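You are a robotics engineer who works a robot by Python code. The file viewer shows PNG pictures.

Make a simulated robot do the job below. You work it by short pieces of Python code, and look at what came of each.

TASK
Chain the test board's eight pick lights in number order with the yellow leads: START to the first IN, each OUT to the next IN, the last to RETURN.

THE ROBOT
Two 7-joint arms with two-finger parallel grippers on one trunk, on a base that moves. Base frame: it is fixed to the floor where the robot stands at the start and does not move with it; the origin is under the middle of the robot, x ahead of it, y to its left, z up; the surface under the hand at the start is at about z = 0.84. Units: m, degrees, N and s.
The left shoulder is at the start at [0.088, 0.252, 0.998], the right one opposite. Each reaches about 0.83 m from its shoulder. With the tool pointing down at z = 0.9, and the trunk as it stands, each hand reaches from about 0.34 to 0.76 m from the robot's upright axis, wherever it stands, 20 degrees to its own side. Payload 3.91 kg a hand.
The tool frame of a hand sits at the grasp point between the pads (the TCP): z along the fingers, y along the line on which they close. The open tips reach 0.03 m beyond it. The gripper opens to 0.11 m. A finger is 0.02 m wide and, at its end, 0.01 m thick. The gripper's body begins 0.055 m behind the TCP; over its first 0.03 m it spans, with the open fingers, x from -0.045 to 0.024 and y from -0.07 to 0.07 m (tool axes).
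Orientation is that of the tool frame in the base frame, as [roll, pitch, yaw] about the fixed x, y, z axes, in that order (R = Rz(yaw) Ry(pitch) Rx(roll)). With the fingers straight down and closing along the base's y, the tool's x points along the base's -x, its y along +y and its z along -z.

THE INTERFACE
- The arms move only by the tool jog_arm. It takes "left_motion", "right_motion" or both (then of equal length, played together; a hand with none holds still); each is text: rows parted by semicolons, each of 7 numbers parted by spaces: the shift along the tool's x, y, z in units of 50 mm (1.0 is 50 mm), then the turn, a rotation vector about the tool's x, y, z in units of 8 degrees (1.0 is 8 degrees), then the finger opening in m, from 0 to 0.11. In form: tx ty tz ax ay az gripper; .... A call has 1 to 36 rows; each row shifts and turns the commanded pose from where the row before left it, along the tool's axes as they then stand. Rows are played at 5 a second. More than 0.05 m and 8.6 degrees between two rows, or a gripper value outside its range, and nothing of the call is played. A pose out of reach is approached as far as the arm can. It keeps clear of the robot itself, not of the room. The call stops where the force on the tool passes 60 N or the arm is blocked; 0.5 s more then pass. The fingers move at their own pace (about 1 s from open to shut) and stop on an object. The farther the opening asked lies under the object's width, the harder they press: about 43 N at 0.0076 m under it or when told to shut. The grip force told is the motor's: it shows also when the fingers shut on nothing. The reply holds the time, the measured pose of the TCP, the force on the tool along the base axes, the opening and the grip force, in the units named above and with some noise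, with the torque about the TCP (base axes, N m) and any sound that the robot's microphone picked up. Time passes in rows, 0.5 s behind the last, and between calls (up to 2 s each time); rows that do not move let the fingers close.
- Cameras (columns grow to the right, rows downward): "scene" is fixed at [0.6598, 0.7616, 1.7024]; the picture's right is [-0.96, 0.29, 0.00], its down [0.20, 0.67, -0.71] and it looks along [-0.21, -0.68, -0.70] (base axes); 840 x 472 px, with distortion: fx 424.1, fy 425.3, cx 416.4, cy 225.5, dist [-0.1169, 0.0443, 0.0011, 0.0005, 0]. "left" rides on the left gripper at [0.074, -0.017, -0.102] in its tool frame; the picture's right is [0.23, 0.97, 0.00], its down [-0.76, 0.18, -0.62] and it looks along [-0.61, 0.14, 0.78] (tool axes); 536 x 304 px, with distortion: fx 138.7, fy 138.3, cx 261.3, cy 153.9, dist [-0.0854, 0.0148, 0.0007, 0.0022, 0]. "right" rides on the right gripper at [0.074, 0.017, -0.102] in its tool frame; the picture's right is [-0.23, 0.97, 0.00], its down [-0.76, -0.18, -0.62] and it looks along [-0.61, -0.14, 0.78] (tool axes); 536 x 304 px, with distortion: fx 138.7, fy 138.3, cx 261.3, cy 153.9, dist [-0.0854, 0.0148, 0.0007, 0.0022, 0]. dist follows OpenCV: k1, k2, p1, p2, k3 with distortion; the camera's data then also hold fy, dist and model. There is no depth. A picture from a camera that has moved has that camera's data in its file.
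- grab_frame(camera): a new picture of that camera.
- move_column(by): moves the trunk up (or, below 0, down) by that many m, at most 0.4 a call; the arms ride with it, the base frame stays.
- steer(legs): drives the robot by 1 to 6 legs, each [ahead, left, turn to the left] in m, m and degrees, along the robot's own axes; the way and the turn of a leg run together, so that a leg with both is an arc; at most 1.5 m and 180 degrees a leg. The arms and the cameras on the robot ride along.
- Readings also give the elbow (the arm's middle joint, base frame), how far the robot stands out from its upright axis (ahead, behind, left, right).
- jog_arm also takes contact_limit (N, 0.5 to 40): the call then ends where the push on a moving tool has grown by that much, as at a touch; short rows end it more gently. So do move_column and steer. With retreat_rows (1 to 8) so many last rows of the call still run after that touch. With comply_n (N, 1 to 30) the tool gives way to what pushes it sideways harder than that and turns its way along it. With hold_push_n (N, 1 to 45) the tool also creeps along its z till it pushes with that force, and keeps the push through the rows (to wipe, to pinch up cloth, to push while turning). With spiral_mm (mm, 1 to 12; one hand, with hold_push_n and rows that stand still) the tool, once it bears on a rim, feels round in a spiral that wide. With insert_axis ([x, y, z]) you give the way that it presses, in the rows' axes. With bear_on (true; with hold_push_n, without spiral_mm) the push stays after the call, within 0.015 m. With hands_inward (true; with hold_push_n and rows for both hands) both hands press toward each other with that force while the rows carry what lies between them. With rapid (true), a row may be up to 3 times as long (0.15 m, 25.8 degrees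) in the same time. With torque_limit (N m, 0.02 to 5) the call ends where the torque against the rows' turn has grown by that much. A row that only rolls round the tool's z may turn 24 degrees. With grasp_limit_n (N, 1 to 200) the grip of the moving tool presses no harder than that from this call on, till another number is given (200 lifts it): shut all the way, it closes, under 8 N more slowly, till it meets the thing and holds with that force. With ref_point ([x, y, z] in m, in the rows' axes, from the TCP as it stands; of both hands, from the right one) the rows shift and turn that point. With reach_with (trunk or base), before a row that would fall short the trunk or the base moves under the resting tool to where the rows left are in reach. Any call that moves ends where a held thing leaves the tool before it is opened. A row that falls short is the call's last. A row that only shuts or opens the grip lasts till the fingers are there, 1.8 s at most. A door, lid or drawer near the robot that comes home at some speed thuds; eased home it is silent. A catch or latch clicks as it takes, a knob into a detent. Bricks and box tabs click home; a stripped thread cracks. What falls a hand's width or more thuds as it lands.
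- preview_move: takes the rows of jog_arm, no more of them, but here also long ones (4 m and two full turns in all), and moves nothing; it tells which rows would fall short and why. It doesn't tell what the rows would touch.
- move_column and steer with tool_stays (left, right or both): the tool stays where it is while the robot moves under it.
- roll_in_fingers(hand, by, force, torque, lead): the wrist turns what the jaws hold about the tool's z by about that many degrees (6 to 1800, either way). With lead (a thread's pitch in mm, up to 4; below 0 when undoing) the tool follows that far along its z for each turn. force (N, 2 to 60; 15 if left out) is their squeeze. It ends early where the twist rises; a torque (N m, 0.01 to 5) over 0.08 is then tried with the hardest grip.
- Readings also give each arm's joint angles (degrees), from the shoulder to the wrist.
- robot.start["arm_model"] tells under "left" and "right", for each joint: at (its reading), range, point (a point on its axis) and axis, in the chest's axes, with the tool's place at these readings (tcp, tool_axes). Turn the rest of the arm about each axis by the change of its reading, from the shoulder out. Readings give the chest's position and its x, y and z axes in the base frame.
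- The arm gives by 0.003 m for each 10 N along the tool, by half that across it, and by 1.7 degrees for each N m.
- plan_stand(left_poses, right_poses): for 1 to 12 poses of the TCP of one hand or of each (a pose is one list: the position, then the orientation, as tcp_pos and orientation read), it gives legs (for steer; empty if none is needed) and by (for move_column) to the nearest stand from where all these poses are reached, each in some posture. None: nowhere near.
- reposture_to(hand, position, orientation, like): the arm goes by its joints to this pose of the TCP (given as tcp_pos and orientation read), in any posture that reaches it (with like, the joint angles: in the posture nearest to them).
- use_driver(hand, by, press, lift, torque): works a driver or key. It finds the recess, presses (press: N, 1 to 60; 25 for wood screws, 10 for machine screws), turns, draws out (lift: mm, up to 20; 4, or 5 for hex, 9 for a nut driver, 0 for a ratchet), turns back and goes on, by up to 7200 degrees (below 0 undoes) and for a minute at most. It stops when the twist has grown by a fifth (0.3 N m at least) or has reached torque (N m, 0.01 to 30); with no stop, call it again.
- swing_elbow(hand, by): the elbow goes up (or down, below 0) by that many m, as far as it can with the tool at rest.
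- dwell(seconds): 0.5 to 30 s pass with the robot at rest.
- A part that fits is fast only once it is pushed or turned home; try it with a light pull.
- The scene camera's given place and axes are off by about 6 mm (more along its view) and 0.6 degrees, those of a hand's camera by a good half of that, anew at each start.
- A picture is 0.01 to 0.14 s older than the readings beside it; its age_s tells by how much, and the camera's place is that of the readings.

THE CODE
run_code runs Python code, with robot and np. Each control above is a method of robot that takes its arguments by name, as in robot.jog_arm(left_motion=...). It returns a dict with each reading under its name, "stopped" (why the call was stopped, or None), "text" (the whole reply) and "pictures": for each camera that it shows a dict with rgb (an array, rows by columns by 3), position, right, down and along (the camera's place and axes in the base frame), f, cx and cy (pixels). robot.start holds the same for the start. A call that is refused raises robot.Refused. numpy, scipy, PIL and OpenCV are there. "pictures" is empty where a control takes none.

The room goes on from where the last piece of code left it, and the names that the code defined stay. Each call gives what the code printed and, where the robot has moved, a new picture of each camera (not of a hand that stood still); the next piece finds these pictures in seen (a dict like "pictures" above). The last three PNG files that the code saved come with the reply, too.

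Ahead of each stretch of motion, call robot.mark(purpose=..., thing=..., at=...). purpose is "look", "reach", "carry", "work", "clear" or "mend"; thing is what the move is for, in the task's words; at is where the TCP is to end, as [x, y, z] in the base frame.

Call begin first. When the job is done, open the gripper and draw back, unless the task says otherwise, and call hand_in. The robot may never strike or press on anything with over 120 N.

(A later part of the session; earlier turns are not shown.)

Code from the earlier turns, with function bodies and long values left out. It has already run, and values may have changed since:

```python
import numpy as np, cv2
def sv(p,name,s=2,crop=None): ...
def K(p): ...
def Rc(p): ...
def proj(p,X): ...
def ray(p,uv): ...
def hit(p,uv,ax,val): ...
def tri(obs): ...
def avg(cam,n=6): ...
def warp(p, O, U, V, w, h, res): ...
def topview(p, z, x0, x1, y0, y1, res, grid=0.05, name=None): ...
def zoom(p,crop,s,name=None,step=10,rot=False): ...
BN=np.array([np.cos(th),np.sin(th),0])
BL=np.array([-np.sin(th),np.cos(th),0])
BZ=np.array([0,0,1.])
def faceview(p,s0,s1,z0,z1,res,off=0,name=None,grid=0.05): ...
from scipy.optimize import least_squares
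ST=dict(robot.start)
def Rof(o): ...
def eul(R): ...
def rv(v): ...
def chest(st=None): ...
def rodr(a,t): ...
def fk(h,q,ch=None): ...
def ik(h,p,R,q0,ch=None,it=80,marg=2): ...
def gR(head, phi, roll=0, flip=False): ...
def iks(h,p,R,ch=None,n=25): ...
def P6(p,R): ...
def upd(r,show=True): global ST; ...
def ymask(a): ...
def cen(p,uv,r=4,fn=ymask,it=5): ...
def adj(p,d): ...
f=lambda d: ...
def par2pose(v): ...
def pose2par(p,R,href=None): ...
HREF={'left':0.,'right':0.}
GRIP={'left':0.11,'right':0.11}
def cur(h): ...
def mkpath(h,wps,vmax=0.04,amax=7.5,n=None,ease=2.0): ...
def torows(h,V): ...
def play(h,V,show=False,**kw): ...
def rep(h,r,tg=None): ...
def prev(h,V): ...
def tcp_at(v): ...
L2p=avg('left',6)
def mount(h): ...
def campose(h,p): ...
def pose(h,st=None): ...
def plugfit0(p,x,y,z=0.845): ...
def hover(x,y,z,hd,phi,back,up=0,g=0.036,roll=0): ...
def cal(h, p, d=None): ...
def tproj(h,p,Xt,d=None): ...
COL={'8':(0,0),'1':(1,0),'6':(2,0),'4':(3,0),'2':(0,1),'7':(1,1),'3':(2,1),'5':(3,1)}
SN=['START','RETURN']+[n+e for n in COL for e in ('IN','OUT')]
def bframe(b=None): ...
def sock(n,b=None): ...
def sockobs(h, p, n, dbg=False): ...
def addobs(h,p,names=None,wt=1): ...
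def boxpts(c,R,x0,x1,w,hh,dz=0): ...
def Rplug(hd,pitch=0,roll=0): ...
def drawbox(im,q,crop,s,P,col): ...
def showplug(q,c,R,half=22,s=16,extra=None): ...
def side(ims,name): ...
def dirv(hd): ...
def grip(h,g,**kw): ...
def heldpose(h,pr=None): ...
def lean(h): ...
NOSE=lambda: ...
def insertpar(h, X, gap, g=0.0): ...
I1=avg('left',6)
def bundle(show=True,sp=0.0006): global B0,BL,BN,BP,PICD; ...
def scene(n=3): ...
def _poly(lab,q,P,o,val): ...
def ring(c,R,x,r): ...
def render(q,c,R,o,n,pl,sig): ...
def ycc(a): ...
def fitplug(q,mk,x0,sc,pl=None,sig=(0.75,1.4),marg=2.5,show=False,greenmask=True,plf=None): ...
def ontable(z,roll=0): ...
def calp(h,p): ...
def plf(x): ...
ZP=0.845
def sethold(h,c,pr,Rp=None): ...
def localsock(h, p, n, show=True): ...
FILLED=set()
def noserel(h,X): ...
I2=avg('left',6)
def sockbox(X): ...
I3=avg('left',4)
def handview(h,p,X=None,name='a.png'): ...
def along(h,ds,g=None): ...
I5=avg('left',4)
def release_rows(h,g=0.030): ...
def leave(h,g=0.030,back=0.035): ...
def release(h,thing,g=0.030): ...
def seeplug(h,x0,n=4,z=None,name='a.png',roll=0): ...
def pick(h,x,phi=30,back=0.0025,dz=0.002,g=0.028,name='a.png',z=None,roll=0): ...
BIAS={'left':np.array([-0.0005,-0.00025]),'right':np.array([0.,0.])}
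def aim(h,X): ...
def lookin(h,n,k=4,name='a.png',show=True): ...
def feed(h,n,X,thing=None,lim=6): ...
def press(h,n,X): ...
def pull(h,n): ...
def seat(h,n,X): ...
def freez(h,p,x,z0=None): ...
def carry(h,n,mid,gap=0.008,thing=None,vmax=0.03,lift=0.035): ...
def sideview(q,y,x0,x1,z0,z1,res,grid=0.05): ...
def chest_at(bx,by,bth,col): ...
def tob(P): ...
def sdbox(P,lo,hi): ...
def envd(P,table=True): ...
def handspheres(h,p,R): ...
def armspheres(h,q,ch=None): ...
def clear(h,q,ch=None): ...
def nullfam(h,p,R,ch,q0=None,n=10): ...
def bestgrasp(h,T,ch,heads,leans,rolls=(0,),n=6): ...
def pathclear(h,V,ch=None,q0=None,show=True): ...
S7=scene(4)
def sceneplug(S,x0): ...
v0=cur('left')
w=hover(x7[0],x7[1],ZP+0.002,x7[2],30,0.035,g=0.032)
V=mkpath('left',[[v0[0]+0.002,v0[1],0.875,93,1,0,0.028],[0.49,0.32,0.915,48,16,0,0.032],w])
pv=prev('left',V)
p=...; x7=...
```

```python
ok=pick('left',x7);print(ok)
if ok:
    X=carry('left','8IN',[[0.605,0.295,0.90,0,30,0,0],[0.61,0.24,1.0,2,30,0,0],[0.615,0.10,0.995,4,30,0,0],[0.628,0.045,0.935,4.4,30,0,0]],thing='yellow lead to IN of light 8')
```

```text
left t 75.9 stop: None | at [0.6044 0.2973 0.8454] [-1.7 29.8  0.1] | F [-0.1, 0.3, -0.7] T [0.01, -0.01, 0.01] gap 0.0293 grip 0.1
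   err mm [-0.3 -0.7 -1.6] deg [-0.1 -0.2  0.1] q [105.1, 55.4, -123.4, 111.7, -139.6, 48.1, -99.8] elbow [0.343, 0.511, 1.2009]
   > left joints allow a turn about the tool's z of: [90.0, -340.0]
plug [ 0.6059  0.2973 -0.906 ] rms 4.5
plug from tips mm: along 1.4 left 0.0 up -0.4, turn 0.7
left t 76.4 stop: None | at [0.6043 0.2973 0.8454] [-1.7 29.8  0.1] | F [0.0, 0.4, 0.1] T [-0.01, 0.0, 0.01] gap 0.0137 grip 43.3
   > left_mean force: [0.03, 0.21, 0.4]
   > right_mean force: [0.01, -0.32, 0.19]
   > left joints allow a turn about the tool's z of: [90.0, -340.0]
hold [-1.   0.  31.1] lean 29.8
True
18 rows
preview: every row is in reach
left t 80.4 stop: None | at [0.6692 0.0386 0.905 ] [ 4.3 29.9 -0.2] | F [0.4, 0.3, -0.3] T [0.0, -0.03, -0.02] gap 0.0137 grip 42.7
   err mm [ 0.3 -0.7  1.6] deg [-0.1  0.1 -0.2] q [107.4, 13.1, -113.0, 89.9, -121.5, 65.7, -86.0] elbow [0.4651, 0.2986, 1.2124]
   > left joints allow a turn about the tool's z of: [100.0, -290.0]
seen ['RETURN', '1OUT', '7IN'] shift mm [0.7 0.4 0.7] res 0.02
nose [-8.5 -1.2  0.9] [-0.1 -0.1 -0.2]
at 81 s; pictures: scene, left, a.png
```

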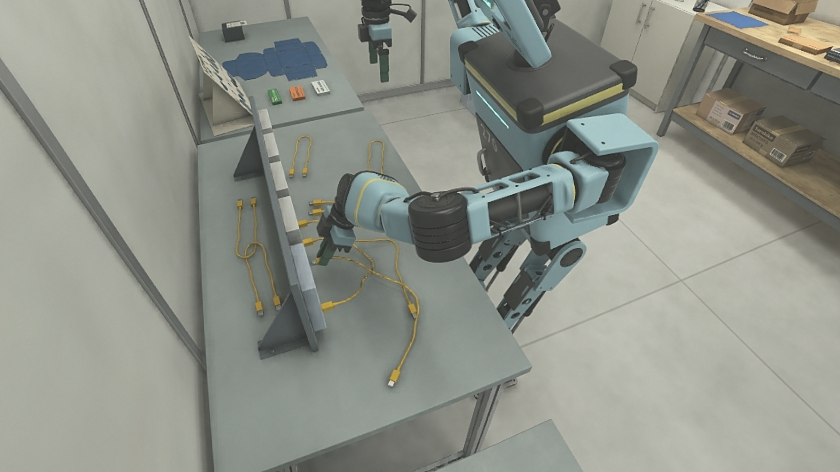

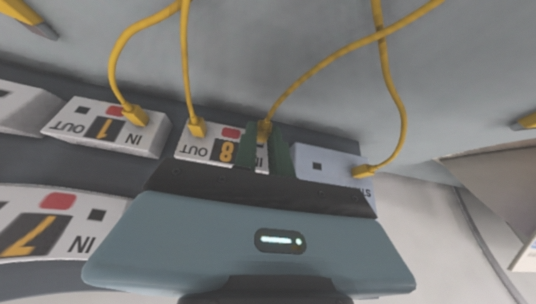

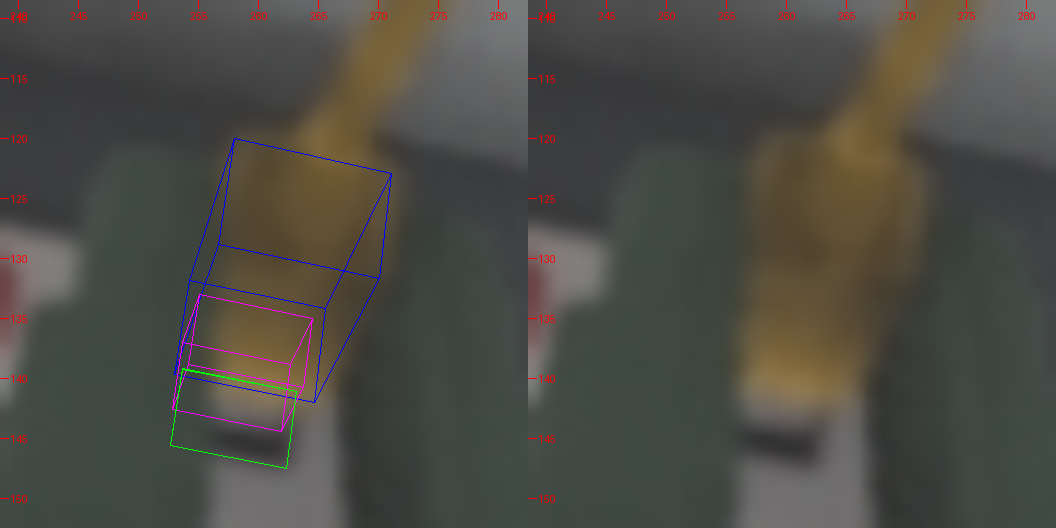

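```python
ok=seat('left','8IN',X);print(ok)
S8=scene(5);topview(S8,0.845,0.28,0.78,-0.7,0.48,0.0008,name='b.png')
```

```text
left t 82.0 stop: stopped in row 5 (left hand): the force on the tool changed by as much as was asked; the commanded pose now lies on the row's line, as far along as the tool got | at [0.6798 0.0407 0.9044] [ 4.3 29.4  0.1] | F [0.6, -0.2, 0.3] T [0.01, -0.02, -0.03] gap 0.0137 grip 43.1
   err mm [-2.8 -0.1  0.3] deg [-0.1 -0.4  0.1] q [107.1, 12.8, -112.8, 87.6, -120.3, 64.9, -88.2] elbow [0.4641, 0.297, 1.2136]
   > left joints allow a turn about the tool's z of: [90.0, -290.0]
   > stopped in row 5 (left hand): the force on the tool changed by as much as was asked; the commanded pose now lies on the row's line, as far along as the tool got
nose [0.5 0.1 0.1] [-0.1  0.4  0.1]
NOT IN
False
at 82 s; pictures: scene, left, a.png, b.png
```

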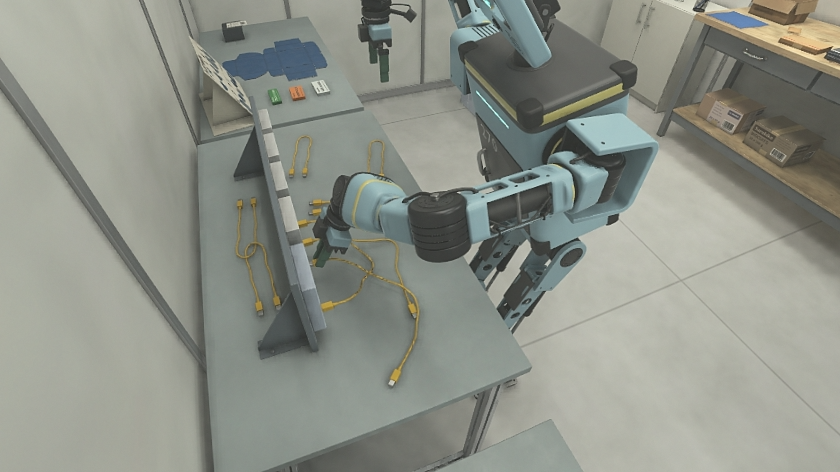

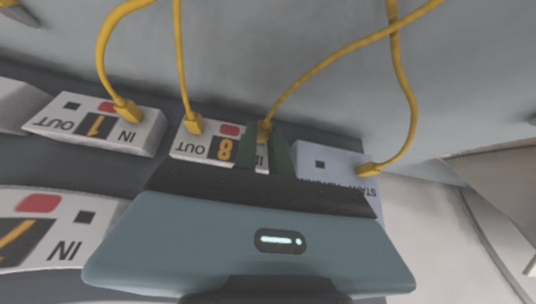

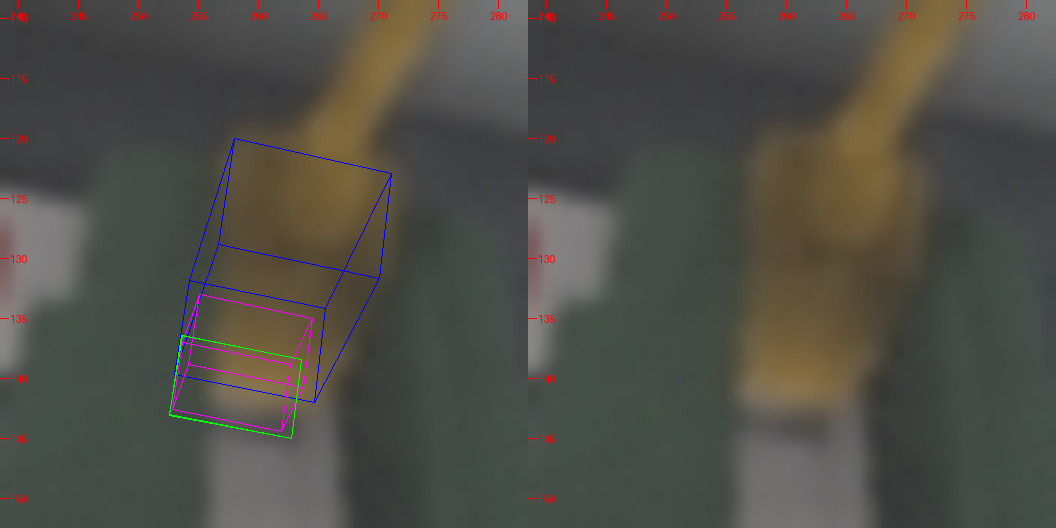

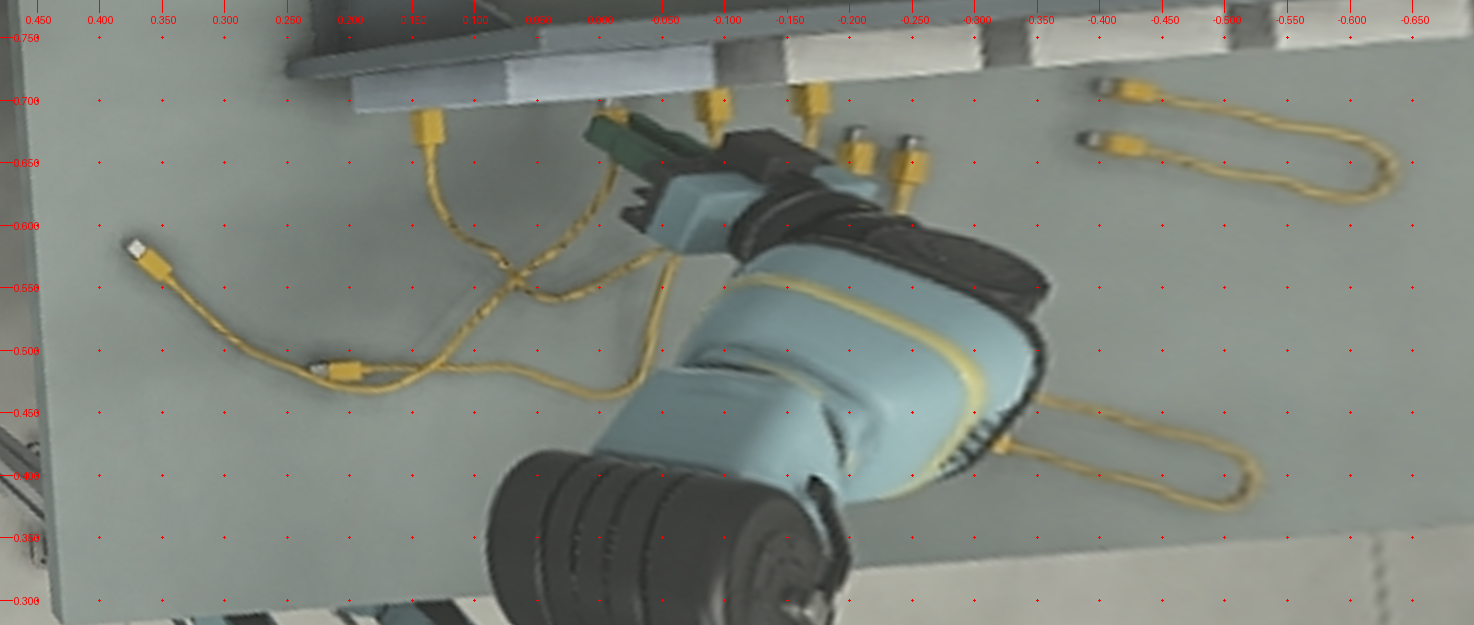

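```python
v=np.r_[cur('left'),0.0]
V=np.array([v+np.r_[BN*d+BZ*z,0,0,0,0] for d,z in ((-0.0005,0.0007),(0.0015,0.0007),(0.0035,0.0007),(0.0055,0.0007))])
r=play('left',V,contact_limit=6)
X,p=lookin('left','8IN',3)
```

```text
left t 83.3 stop: None | at [0.6823 0.0409 0.9038] [ 4.4 29.2 -0.1] | F [-3.2, 0.5, 0.2] T [0.04, 0.05, -0.01] gap 0.0137 grip 43.6
   err mm [-3.  -0.1 -1.3] deg [ 0.1 -0.2 -0.2] q [107.0, 12.7, -112.6, 86.5, -119.7, 64.6, -89.1] elbow [0.462, 0.3009, 1.214]
   > left joints allow a turn about the tool's z of: [90.0, -290.0]
seen ['RETURN', '1OUT', '7IN'] shift mm [1.6 0.7 0.2] res 0.11
nose [ 3.8  0.1 -0. ] [-0.   0.6 -0.1]
at 83 s; pictures: scene, left, a.png
```

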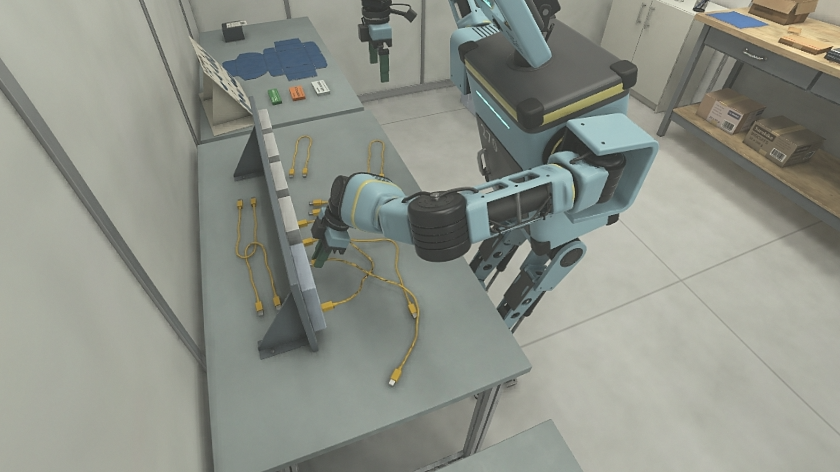

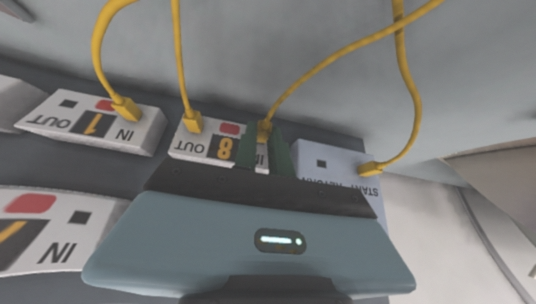

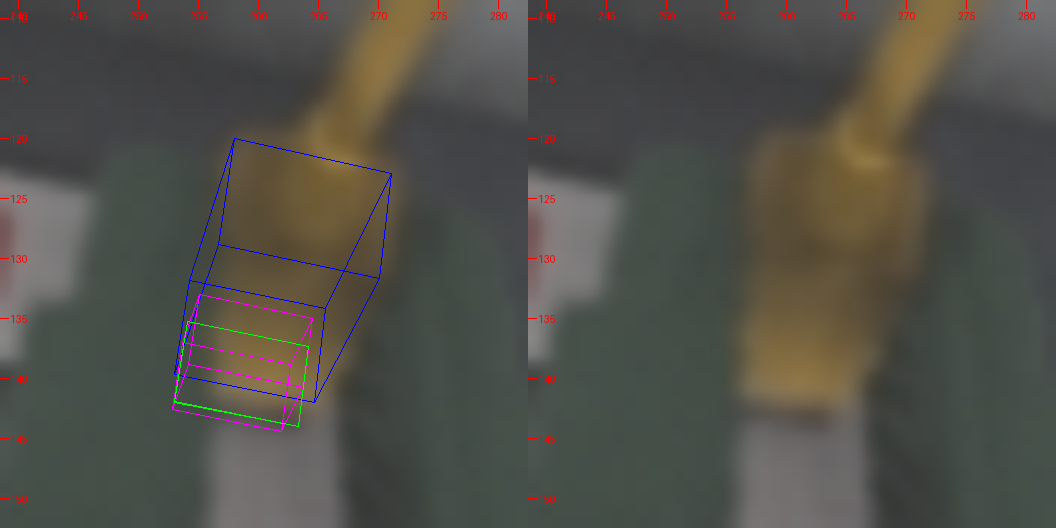

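```python
def finish(h,n,X):
    snap,d1,r=press(h,n,X)
    if not snap: print('NO SNAP'); return False
    F,d2=pull(h,n); print('pull %.1f N, depth %.1f -> %.1f'%(F,d1,d2))
    ok=F>1.5 and d2>d1-0.8
    if ok: FILLED.add(n)
    return ok
def pull(h,n):
    F=-np.array(ST[h+'_contact_force'])@BN; d=-(max(F,0)+5.5)*0.00055
    r=play(h,along(h,[d/2,d]))
    X,p=lookin(h,n,2,show=False); return np.array(r[h+'_contact_force'])@BN,noserel(h,X)[0][0]
def seat(h,n,X):
    X,d,r=feed(h,n,X,lim=8)
    if d<2.3: print('NOT IN'); return False
    return finish(h,n,X)
print(finish('left','8IN',X))
```

```text
left t 84.8 stop: None | at [0.6902 0.0422 0.9054] [ 4.3 28.6  0.1] | F [-15.2, 1.3, 0.5] T [0.06, 0.31, 0.1] gap 0.0137 grip 43.4
   err mm [-7.2  0.1  1.6] deg [-0.1 -0.6  0.2] q [106.7, 12.0, -112.3, 83.7, -118.0, 64.0, -91.8] elbow [0.467, 0.2928, 1.213]
   > left joints allow a turn about the tool's z of: [90.0, -300.0]
   > heard: snap
nose [12.9  1.3 -0.8] [-0.1  1.2  0.1]
left t 85.7 stop: None | at [0.6902 0.0426 0.9055] [ 4.2 29.8 -0.2] | F [7.4, -1.1, -1.7] T [-0.08, -0.09, -0.03] gap 0.0137 grip 42.8
   err mm [11.2  1.2  0.1] deg [-0.1  1.2 -0.3] q [106.8, 12.6, -112.6, 85.5, -120.1, 64.0, -89.7] elbow [0.4656, 0.2978, 1.2118]
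   > left joints allow a turn about the tool's z of: [90.0, -290.0]
nose [13.1  1.4 -0.7] [-0.2  0.1 -0.2]
pull 7.3 N, depth 12.9 -> 13.1
True
at 86 s; pictures: scene, left, a.png
```

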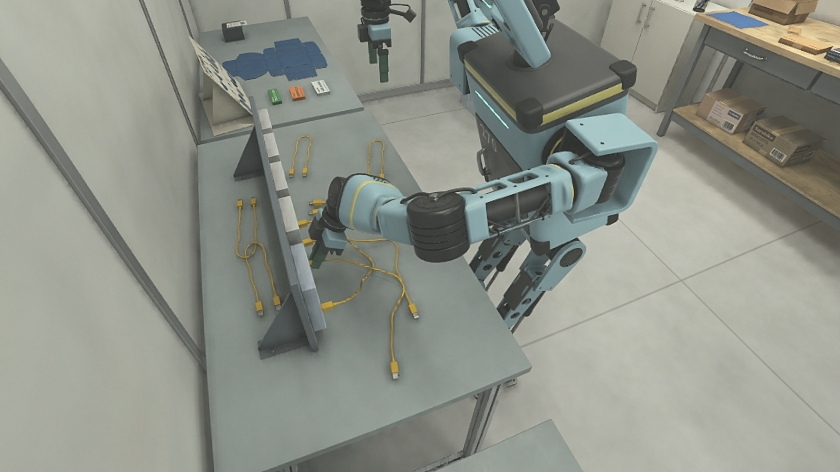

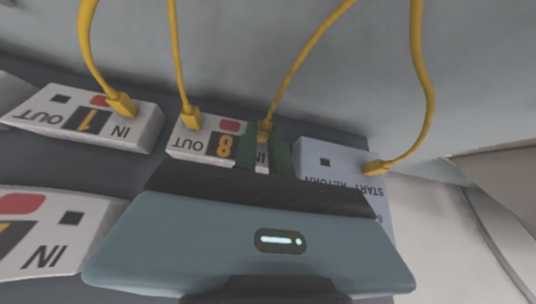

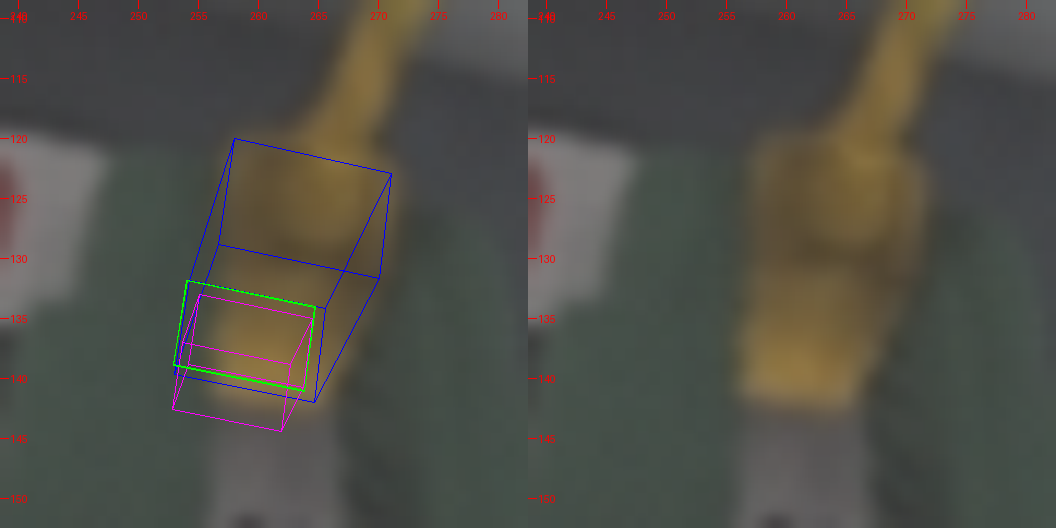

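```python
BTN=np.array([-0.0075,-0.002])  # height over the sockets, stand-out
def btn(n,b=None,bt=None):
    bt=BTN if bt is None else bt
    O,N,Lv=bframe(b); return (sock(n+'IN',b)+sock(n+'OUT',b))/2+BZ*bt[0]+N*bt[1]
def btnobs(h,p,n):
    q=cal(h,p); X=btn(n); res=0.0005
    for it in range(3):
        ii,jj=np.meshgrid(np.arange(-36,37),np.arange(-24,25))
        uv=proj(q,X-ii[...,None]*res*BL-jj[...,None]*res*BZ).astype(np.float32)
        if not np.isfinite(uv).all() or uv[...,0].min()<1 or uv[...,0].max()>534 or uv[...,1].min()<1 or uv[...,1].max()>302: return None
        a=cv2.remap(p['fl'].astype(np.float32),uv[...,0],uv[...,1],cv2.INTER_CUBIC)
        red=a[...,0]-a[...,1]-np.clip(a[...,1]-a[...,2],0,None)*1.0; mx=np.percentile(red,95)
        if mx<25: return None
        w=np.clip(red/mx-0.3,0,0.5)
        X=X-(w*ii).sum()/w.sum()*res*BL-(w*jj).sum()/w.sum()*res*BZ
    m=red>0.5*mx; area=m.sum()*.25; wd=m.any(0).sum()*.5
    yel=((a[...,1]-a[...,2])>18)&(jj>-14); grn=(a[...,1]>a[...,0]+3)&(a.mean(-1)<100)&(jj>-12)&(np.abs(ii)<30)
    if yel.sum()>3 or grn.sum()>3 or not(250<area<380) or wd<22: return None
    return proj(q,X)
BO=[]
for h,p in [('left',I1),('left',I2),('left',I3),('left',I5),('left',L2p)]:
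    F0=FILLED.copy(); FILLED.clear(); FILLED.add('1IN') if p is not L2p else None
    for n in COL:
        uv=btnobs(h,p,n)
        if uv is not None:
            e=localsock(h,p,n+'IN',False)-sock(n+'IN'); BO.append((cal(h,p),n,uv,e))
    FILLED.clear();FILLED.update(F0)
s=least_squares(lambda b:np.concatenate([proj(q,btn(n,None,b)+e)-uv for q,n,uv,e in BO]),BTN,x_scale=.001);BTN=s.x
print(BTN,len(BO),np.round(s.fun.reshape(-1,2),2).tolist())
def localsock(h,p,n,show=True):
    q=cal(h,p); ns=[];uvs=[];X=[];ws=[]
    for m in SN:
        if m in FILLED: continue
        uv=sockobs(h,p,m)
        if uv is not None and np.linalg.norm(uv-proj(q,sock(m)))<4: ns.append(m);uvs.append(uv);X.append(sock(m));ws.append(1)
    for m in COL:
        uv=btnobs(h,p,m)
        if uv is not None and np.linalg.norm(uv-proj(q,btn(m)))<4: ns.append('b'+m);uvs.append(uv);X.append(btn(m));ws.append(.6)
    if not ns: print('no landmarks seen'); return sock(n)
    X=np.array(X); w=np.array(ws)/(1+(np.linalg.norm(X-sock(n),axis=1)/0.15)**2)
    s=least_squares(lambda e:np.r_[((proj(q,X+e)-np.array(uvs))*w[:,None]).ravel()/0.1,e/0.0012],np.zeros(3),loss='soft_l1',x_scale=.001)
    if show: print('seen',ns,'shift mm',np.round(s.x*1000,1),'res',np.round(np.abs(s.fun[:-3]).max()*.1,2))
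    return sock(n)+s.x
X,p=lookin('left','8IN',3,name=None)
def play2(VL,VR,**kw):
    n=max(len(VL),len(VR)); VL=np.r_[VL,np.repeat(VL[-1:],n-len(VL),0)]; VR=np.r_[VR,np.repeat(VR[-1:],n-len(VR),0)]
    for i in range(0,n,36):
        r=upd(robot.jog_arm(left_motion='; '.join(torows('left',VL[i:i+36])),right_motion='; '.join(torows('right',VR[i:i+36])),**kw),False)
        for h,V in (('left',VL),('right',VR)): GRIP[h]=float(V[i:i+36][-1][6]); HREF[h]=float(V[i:i+36][-1][3])
        if r['stopped']: break
    rep('left',r,VL[-1]);rep('right',r,VR[-1]); return r
x4=np.array([0.6545,-0.2075,-5])
w=hover(x4[0],x4[1],ZP+0.002,x4[2],30,0.035,g=0.032)
VR=mkpath('right',[[0.56,-0.24,1.0,-3,22,0,0.05],w]);print(len(VR));prev('right',VR);pathclear('right',VR)
```

```text
[-0.0078  0.0003] 20 [[0.01, 0.0], [0.03, 0.02], [0.05, 0.02], [-0.07, -0.05], [0.11, 0.01], [0.24, 0.01], [0.03, -0.0], [-0.11, -0.02], [0.0, -0.01], [0.23, 0.05], [0.06, 0.05], [-0.01, -0.04], [0.24, 0.06], [0.05, 0.06], [0.05, -0.07], [0.12, 0.02], [-0.03, -0.02], [-0.01, 0.06], [-0.05, 0.04], [0.05, 0.01]]
seen ['RETURN', 'b8'] shift mm [1.8 1.3 2.2] res 0.05
nose [11.6  0.4 -0.1] [-0.2  0.1 -0.2]
13
preview: every row is in reach
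least clearance 0.087 (part 33, row 12 of 13), worst ik 0.0001 [-63. 146.  48. 108.  50. -52. 100.]
at 86 s; pictures: scene
```

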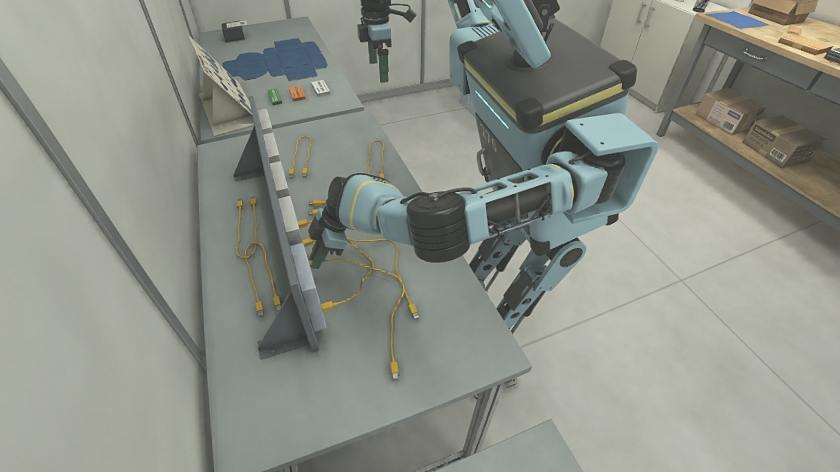

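```python
vt=[0.56,-0.23,1.03,-3,28,0]; pt,Rt=par2pose(vt)
q0=np.array(ST['right_joint angles'])
for seed in ([115,30,-115,110,60,-60,90],[95,50,-90,110,60,-60,90],[70,60,-60,115,60,-80,70]):
    q1,e=ik('right',pt,Rt,seed);print(np.round(q1),e,fk('right',q1)[2][3])
    for t in np.linspace(0,1,7):
        q=q0+(q1-q0)*t; p_,R_,pts,_=fk('right',q); print('   ',np.round(p_,2),np.round(R_[:,2],2),np.round(pts[3],2),np.round(clear('right',q)[0],2))
```

```text
[ 131.   53. -117.  130.   68.  -71.   85.] 0.00013725052374403507 [ 0.3423 -0.5017  1.2982]
    [ 0.43 -0.28  1.25] [-0.  0. -1.] [ 0.18 -0.46  1.47] 0.37
    [ 0.42 -0.39  1.23] [ 0.15  0.09 -0.98] [ 0.11 -0.53  1.41] 0.37
    [ 0.43 -0.43  1.17] [ 0.23  0.19 -0.95] [ 0.1  -0.57  1.32] 0.33
    [ 0.46 -0.4   1.1 ] [ 0.26  0.27 -0.93] [ 0.14 -0.59  1.24] 0.27
    [ 0.5  -0.33  1.07] [ 0.26  0.27 -0.92] [ 0.21 -0.58  1.21] 0.22
    [ 0.52 -0.26  1.05] [ 0.32  0.17 -0.93] [ 0.29 -0.55  1.23] 0.19
    [ 0.55 -0.23  1.06] [ 0.47 -0.02 -0.88] [ 0.34 -0.5   1.3 ] 0.18
[109.  56. -92. 130.  64. -83.  79.] 2.1138314745255053e-05 [ 0.3443 -0.512   1.228 ]
    [ 0.43 -0.28  1.25] [-0.  0. -1.] [ 0.18 -0.46  1.47] 0.37
    [ 0.42 -0.38  1.23] [ 0.12  0.04 -0.99] [ 0.12 -0.52  1.41] 0.37
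    [ 0.43 -0.43  1.17] [ 0.18  0.1  -0.98] [ 0.11 -0.57  1.33] 0.34
    [ 0.45 -0.42  1.11] [ 0.21  0.15 -0.97] [ 0.13 -0.58  1.26] 0.29
    [ 0.49 -0.37  1.07] [ 0.24  0.15 -0.96] [ 0.2  -0.58  1.2 ] 0.23
    [ 0.52 -0.29  1.05] [ 0.32  0.09 -0.94] [ 0.27 -0.55  1.2 ] 0.2
    [ 0.55 -0.23  1.06] [ 0.47 -0.02 -0.88] [ 0.34 -0.51  1.23] 0.18
[ 82.  52. -61. 130.  57. -98.  70.] 1.4124201398554655e-05 [ 0.3446 -0.4995  1.1397]
    [ 0.43 -0.28  1.25] [-0.  0. -1.] [ 0.18 -0.46  1.47] 0.37
    [ 0.43 -0.38  1.23] [ 0.09  0.01 -1.  ] [ 0.14 -0.53  1.41] 0.36
    [ 0.43 -0.43  1.18] [ 0.14  0.03 -0.99] [ 0.13 -0.57  1.33] 0.33
    [ 0.45 -0.43  1.12] [ 0.16  0.05 -0.99] [ 0.15 -0.58  1.25] 0.29
    [ 0.48 -0.39  1.07] [ 0.21  0.04 -0.98] [ 0.2  -0.58  1.19] 0.24
    [ 0.52 -0.32  1.05] [ 0.31  0.01 -0.95] [ 0.27 -0.55  1.15] 0.2
    [ 0.55 -0.23  1.06] [ 0.47 -0.02 -0.88] [ 0.34 -0.5   1.14] 0.18
at 86 s; pictures: none, as the robot has not moved
```

```python
r=release('left','yellow lead in IN of light 8')
V=mkpath('left',[leave('left'),[0.53,0.26,1.06,25,25,0,0.032]]);prev('left',V)
robot.mark(purpose='clear',thing='yellow lead in IN of light 8',at=tcp_at(V[-1]))
r=play('left',V)
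q1,e=ik('right',pt,Rt,[112,54,-97,130,64,-80,80])
robot.mark(purpose='reach',thing='yellow lead for light 1 to light 2',at=tcp_at([x4[0],x4[1],0.847,x4[2],30,0]))
r=upd(robot.reposture_to(hand='right',position=[float(a) for a in pt],orientation=[float(a) for a in eul(Rt)],like=[float(a) for a in q1]),False);rep('right',r,np.array(vt))
RA=avg('right',5);print(addobs('right',RA,[n for n in SN if n not in FILLED]))
s=bundle()
w=hover(x4[0],x4[1],ZP+0.002,x4[2],30,0.035,g=0.032)
V=mkpath('right',[[0.605,-0.213,0.93,-4,30,0,0.036],w]);pv=prev('right',V);pathclear('right',V)
if 'every row' in pv['text']:
    r=play('right',V)
    x4,p=seeplug('right',x4);RB=p
```

```text
left t 86.4 stop: None | at [0.6888 0.0429 0.9044] [ 4.3 29.8 -0.1] | F [0.3, -0.1, -0.7] T [0.03, -0.02, 0.02] gap 0.0297 grip 0.0
   err mm [-3.4  0.2 -1.1] deg [0.1 0.  0. ] q [106.8, 12.6, -112.6, 85.7, -120.2, 64.1, -89.6] elbow [0.4609, 0.2981, 1.2121]
   > left joints allow a turn about the tool's z of: [90.0, -300.0]
preview: every row is in reach
left t 89.2 stop: None | at [0.5282 0.2585 1.0601] [25.3 24.8  0.3] | F [-0.1, -0.1, 0.0] T [-0.02, 0.0, -0.02] gap 0.0319 grip 0.1
   err mm [-1.8 -1.5  0.1] deg [ 0.3 -0.2  0.3] q [130.0, 54.1, -107.8, 132.2, -103.4, 87.5, -77.3] elbow [0.3417, 0.5029, 1.2975]
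   > left joints allow a turn about the tool's z of: [90.0, -250.0]
right t 93.6 stop: None | at [ 0.5602 -0.2297  1.0297] [-3.1 28.2  0.1] | F [0.5, -0.1, -0.6] T [0.01, -0.01, -0.01] gap 0.1102 grip 0.1
   err mm [ 0.2  0.3 -0.3] deg [-0.1  0.2  0.1] q [108.3, 56.1, -91.8, 130.1, 63.2, -83.1, 78.9] elbow [0.3432, -0.5131, 1.2266]
['RETURN', '1OUT', '6IN', '6OUT', '4OUT', '2IN', '2OUT', '7OUT', '3IN', '3OUT', '5IN']
BP [0.7042 0.0762 0.0045 0.1498 0.0379 0.9036 1.0136 0.1913 0.1274 0.9196 0.0002] yaw 4.365978350864467
{'left': array([-0.0003, -0.0012, -0.0025, -0.0005, -0.0017, -0.0054]), 'right': array([-0.0015,  0.0003,  0.0011, -0.0009, -0.002 ,  0.0017])}
rms px 0.05527868002093515 fingers [ 0.2 -0.9 -0.   0.3  0.3 -0.5 -1.8  0.5 -0.2 -0.6 -1.3 -0.1 -0.3 -1.1  0.2  0.   0.6 -0.2  0.3 -0.2 -0.6  0.2 -0.7  0.1  0.6 -0.2 -0.4  0.3]
left [0.4   0.02  1.277] [ 0.5  0.3 -0.2]
left [0.499 0.018 1.277] [ 0.4  1.2 -0.4]
left [0.422 0.026 1.161] [-0.7 -0.1  0.1]
right [ 0.253 -0.266  1.352] [ 0.3 -0.2  0.1]
right [ 0.35  -0.265  1.352] [ 0.4 -0.1  0.3]
left [ 0.538 -0.14   0.983] [-0.4 -0.5  0.8]
right [ 0.434 -0.206  1.111] [-1.1 -0.  -0.6]
preview: every row is in reach
least clearance 0.087 (part 33, row 6 of 7), worst ik 0.0001 [  93.   43. -100.  108.   43.  -68.   83.]
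right t 95.6 stop: None | at [ 0.6354 -0.2051  0.8752] [-4.7 29.7 -0.2] | F [-0.6, 0.3, 0.7] T [0.01, 0.0, -0.02] gap 0.0323 grip 0.0
   err mm [-1.7  0.9 -2.1] deg [ 0.3 -0.3 -0.2] q [93.5, 43.1, -100.4, 108.0, 44.0, -68.5, 82.3] elbow [0.3899, -0.4578, 1.1574]
   > right joints allow a turn about the tool's z of: [170.0, -280.0]
plug [ 0.6554 -0.2069 -4.1766] rms 2.4
at 96 s; pictures: scene, right, left, a.png
```

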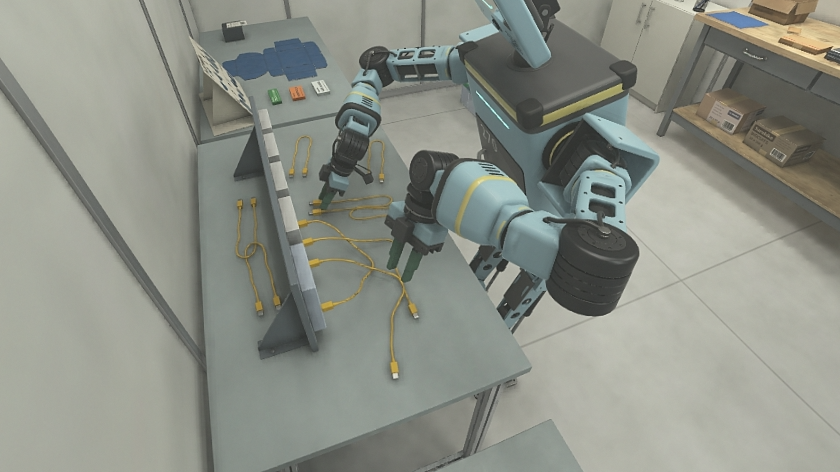

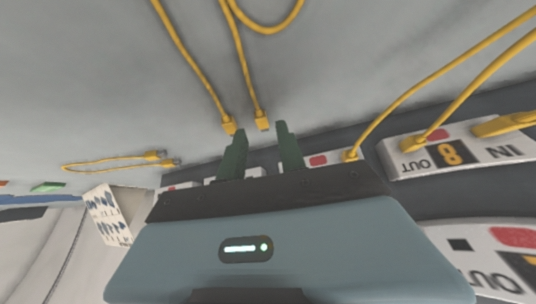

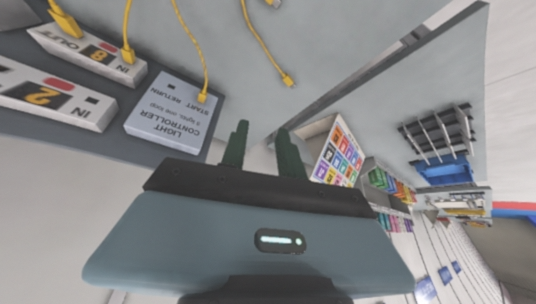

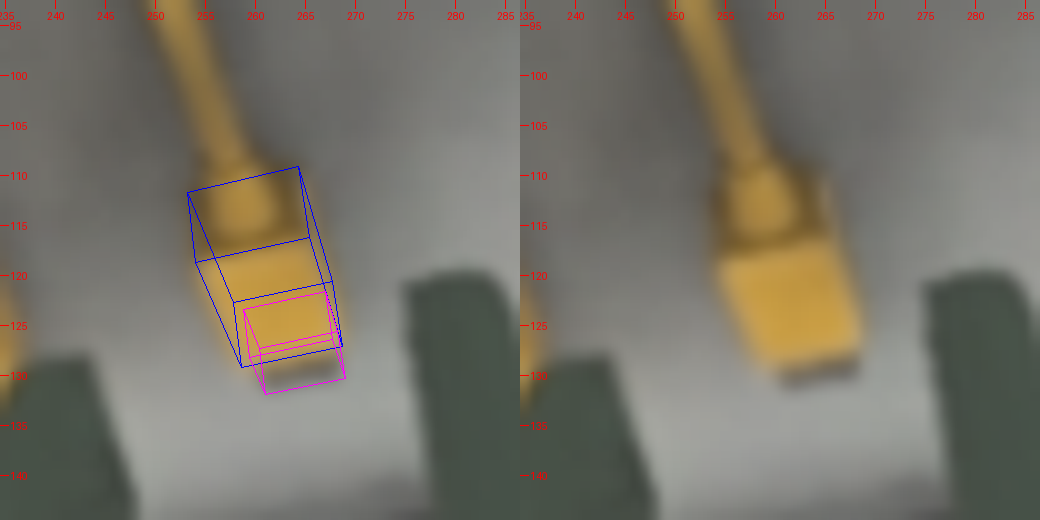

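```python
ok=pick('right',x4);print(ok)
if ok:
    X=carry('right','2IN',[[0.645,-0.205,0.89,-4,30,0,0],[0.585,-0.17,0.99,-2,30,0,0],[0.60,-0.02,1.02,3,30,0,0]],thing='yellow lead to IN of light 2')
```

```text
right t 97.6 stop: None | at [ 0.655  -0.2063  0.8485] [-4.6 30.2  0.1] | F [0.2, 0.2, -0.4] T [-0.03, 0.05, 0.03] gap 0.0284 grip 0.0
   err mm [2.1 0.4 1.5] deg [-0.4  0.2  0.1] q [91.6, 40.8, -101.8, 101.7, 42.2, -63.8, 81.6] elbow [0.3955, -0.4466, 1.1465]
   > right joints allow a turn about the tool's z of: [170.0, -280.0]
plug [ 0.6574 -0.2062 -4.4196] rms 4.1
plug from tips mm: along 2.3 left 0.3 up -3.5, turn -0.2
right t 98.2 stop: None | at [ 0.6541 -0.2076  0.8491] [-4.2 30.3 -0. ] | F [-0.7, -0.4, 1.2] T [-0.01, -0.01, 0.01] gap 0.0139 grip 43.0
   > left_mean force: [-0.37, -0.36, -0.03]
   > right_mean force: [0.01, 0.08, 0.13]
   > right joints allow a turn about the tool's z of: [170.0, -280.0]
hold [-0.3  0.  34.2] lean 30.2
True
17 rows
preview: every row is in reach
right t 102.1 stop: None | at [0.6689 0.0386 1.0175] [ 3.9 29.8  0.1] | F [-0.3, -0.4, -0.2] T [-0.02, 0.01, -0.01] gap 0.0139 grip 43.4
   err mm [ 1.1 -1.2  0.5] deg [-0.5 -0.4  0.1] q [106.2, 7.1, -91.8, 85.2, 61.0, -80.5, 77.1] elbow [0.4662, -0.2629, 1.2179]
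   > right joints allow a turn about the tool's z of: [140.0, -250.0]
seen ['RETURN', '1OUT', '6IN', '6OUT', '4IN', '4OUT', '2OUT', '7IN', '7OUT', '3IN', '3OUT', '5IN', '5OUT', 'b6', 'b4', 'b7', 'b3', 'b5'] shift mm [1.7 0.6 0.4] res 0.16
nose [-8.7 -2.  -0.1] [-0.5  0.4  0.1]
at 102 s; pictures: scene, right, a.png
```

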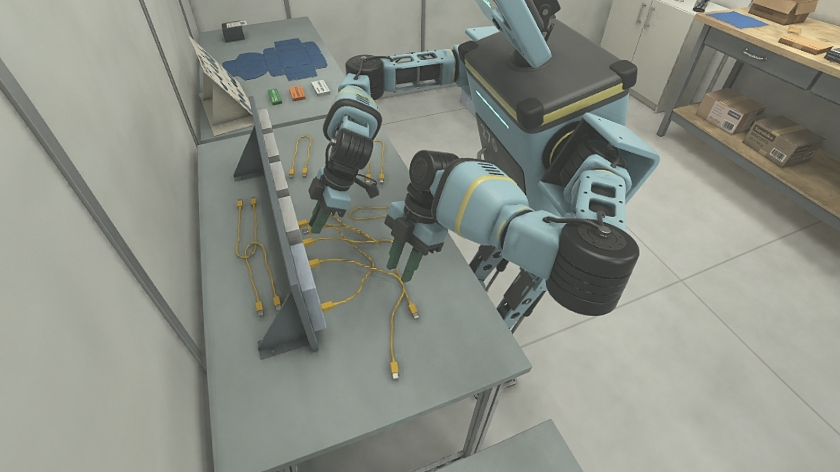

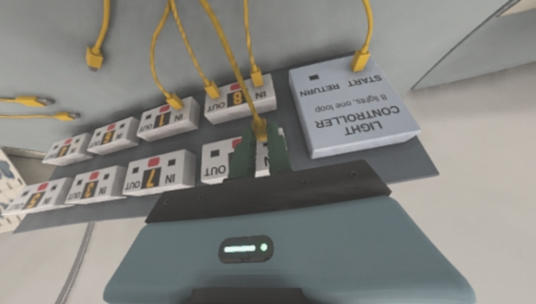

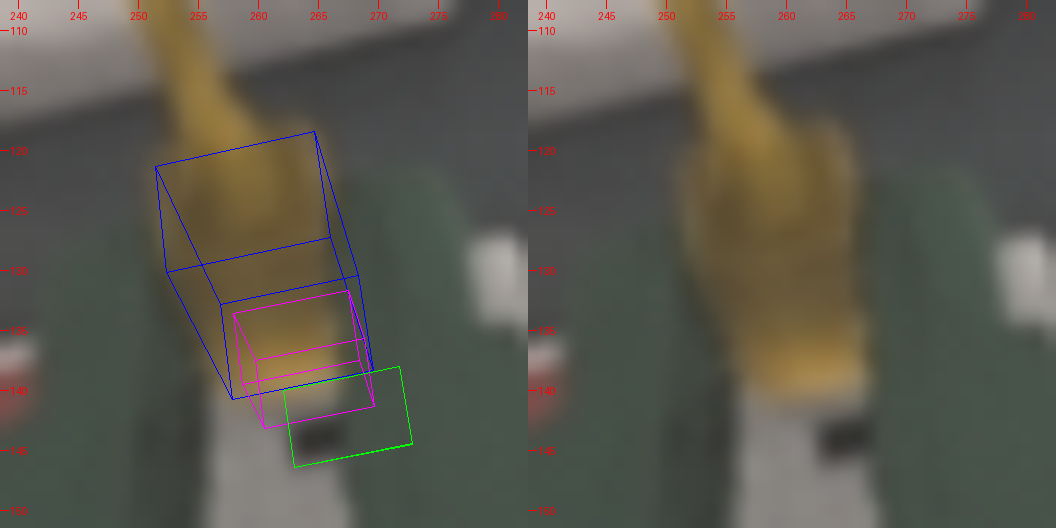

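```python
pR1=avg('right',4)
ok=seat('right','2IN',X);print(ok)
p=avg('right',4);topview(cal('right',p),0.845,0.5,0.76,-0.36,-0.05,0.0004,name='b.png')
```

```text
right t 103.7 stop: None | at [0.6825 0.0429 1.0176] [ 4.5 30.2  0. ] | F [-2.9, 0.2, 1.8] T [0.01, -0.01, 0.04] gap 0.0139 grip 42.7
   err mm [0.1 1.5 0.2] deg [0.1 0.  0. ] q [105.9, 6.0, -91.7, 81.9, 60.8, -79.2, 74.6] elbow [0.469, -0.2565, 1.2174]
   > right joints allow a turn about the tool's z of: [140.0, -250.0]
nose [3.5 0.4 0.1] [ 0.1 -0.   0. ]
right t 105.5 stop: None | at [0.6887 0.044  1.0184] [ 4.4 29.  -0.2] | F [-22.4, -4.7, 2.2] T [-0.12, 0.48, -0.17] gap 0.0139 grip 43.1
   err mm [-9.3 -0.   0.8] deg [-0.1 -1.2 -0.2] q [105.7, 4.7, -91.1, 78.1, 62.2, -79.0, 71.8] elbow [0.4677, -0.2514, 1.2148]
   > right joints allow a turn about the tool's z of: [140.0, -250.0]
   > heard: snap
nose [10.   0.9  0.2] [ 0.1  1.2 -0.2]
right t 106.2 stop: None | at [0.688  0.0425 1.0165] [ 4.4 31.   0.2] | F [9.6, 3.3, 1.1] T [0.08, -0.26, 0.09] gap 0.0139 grip 42.9
   err mm [14.8 -0.3 -1.9] deg [0.  2.  0.4] q [105.6, 6.0, -91.3, 81.5, 59.8, -79.0, 74.4] elbow [0.4678, -0.2571, 1.2179]
   > right joints allow a turn about the tool's z of: [140.0, -250.0]
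nose [9.8 0.8 0.3] [ 0.1 -0.8  0.2]
pull 9.8 N, depth 10.0 -> 9.8
True
at 107 s; pictures: scene, right, a.png, b.png
```

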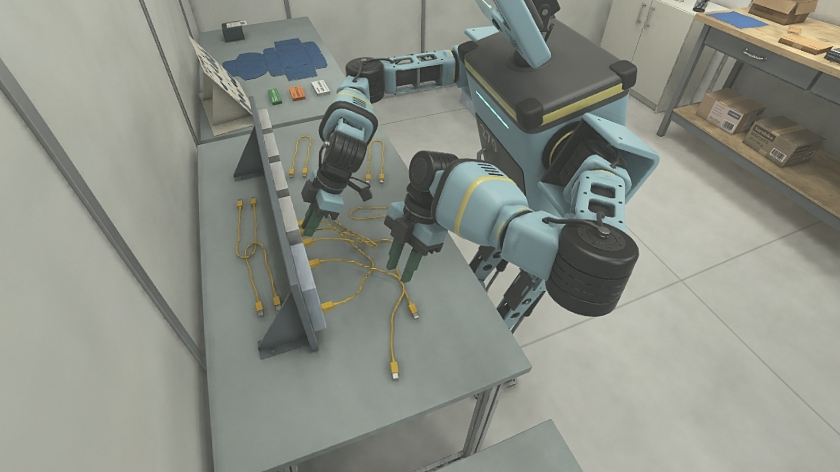

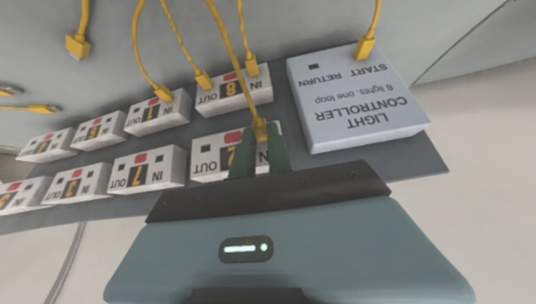

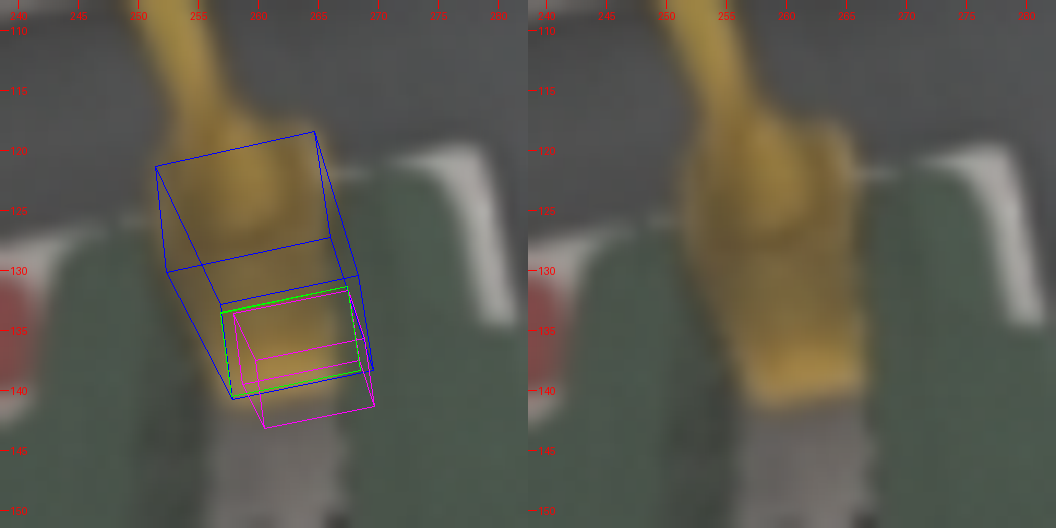

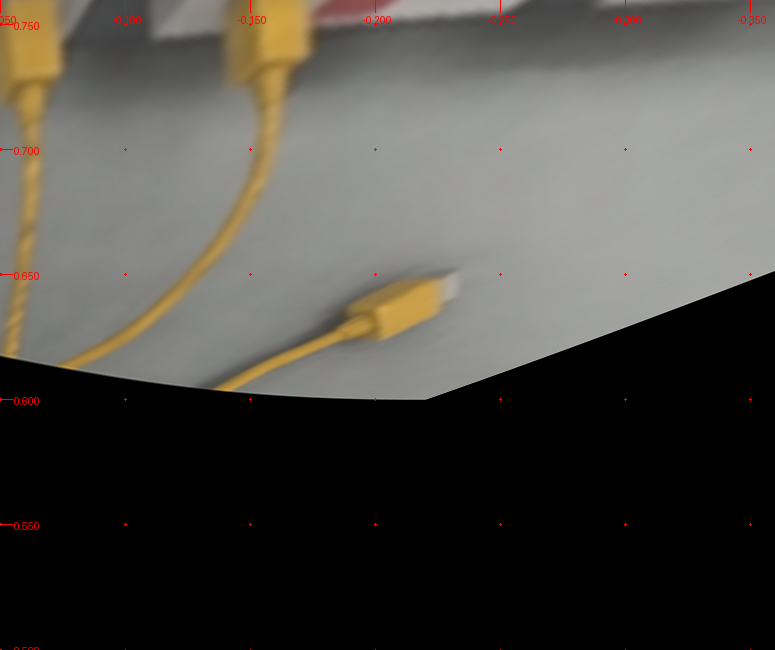

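```python
BIAS['right']=np.array([0.0007,0.0002]); FULL={'left':0.012,'right':0.010}
def pull(h,n):
    F=-np.array(ST[h+'_contact_force'])@BN; d=-(max(F,0)+5)*0.0005
    r=play(h,along(h,[d/2,d]))
    X,p=lookin(h,n,2,show=False); return np.array(r[h+'_contact_force'])@BN,noserel(h,X)[0][0]
def press(h,n,X):
    d=noserel(h,X)[0][0]/1000; tot=FULL[h]-d+0.007
    k=int(np.ceil(tot/0.003)); r=play(h,along(h,np.linspace(tot/k,tot,k)),contact_limit=28)
    snap='snap' in r['text']
    X,p=lookin(h,n,2,show=False); return snap,noserel(h,X)[0][0],r
def release_rows(h,g=0.030):
    F=np.array(ST[h+'_contact_force'])@BN
    v=np.r_[cur(h),g]; v[:3]+=BN*np.clip(F,0,8)*0.0004
    return np.array([v,v])
q=cal('right',p)
xb,e=fitplug(q,ontable(ZP),[0.637,-0.208,-65],[.001,.001,3],sig=(0.65,1.2));print(xb,e, fitplug(q,ontable(ZP+0.0015,90),xb,[.001,.001,3],sig=(0.65,1.2)))
r=release('right','yellow lead in IN of light 2')
w=hover(xb[0],xb[1],ZP+0.002,-50,30,0.035,g=0.034)
V=mkpath('right',[leave('right'),[0.625,-0.08,1.03,-15,30,0,0.032],[0.615,-0.185,0.95,-42,30,0,0.034],w]);pv=prev('right',V);pathclear('right',V)
if 'every row' in pv['text']:
    robot.mark(purpose='reach',thing='other plug of the yellow lead, for OUT of light 1',at=tcp_at([xb[0],xb[1],0.847,-50,30,0]))
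    r=play('right',V)
    xb,p=seeplug('right',xb)
```

```text
[  0.6355  -0.2074 -66.6952] 7.128134315494247 (array([  0.6336,  -0.2044, -69.8902]), np.float64(9.667009781690666))
right t 107.5 stop: None | at [0.6865 0.0411 1.0159] [ 4.5 30.4 -0. ] | F [0.3, 0.2, -0.2] T [-0.02, -0.02, -0.01] gap 0.0298 grip 0.1
   err mm [-4.7 -1.7 -0.6] deg [ 0.  -0.6 -0.2] q [105.5, 5.8, -91.3, 81.0, 60.2, -79.1, 73.9] elbow [0.4646, -0.2553, 1.214]
   > right joints allow a turn about the tool's z of: [140.0, -250.0]
preview: every row is in reach
least clearance 0.056 (part 19, row 11 of 12), worst ik 0.0001 [ 93.  28. -98.  97.  50. -94. 124.]
right t 110.3 stop: None | at [ 0.6237 -0.1933  0.8776] [-49.9  29.9  -0.1] | F [0.1, -0.2, 0.6] T [0.0, 0.02, -0.02] gap 0.0339 grip 0.0
   err mm [-0.5  0.7  0.3] deg [ 0.1 -0.1 -0.1] q [93.3, 28.0, -98.8, 97.1, 51.1, -93.4, 123.7] elbow [0.4355, -0.381, 1.1451]
   > right joints allow a turn about the tool's z of: [120.0, -310.0]
plug [  0.6345  -0.2112 -67.1287] rms 4.2
at 110 s; pictures: scene, right, a.png
```

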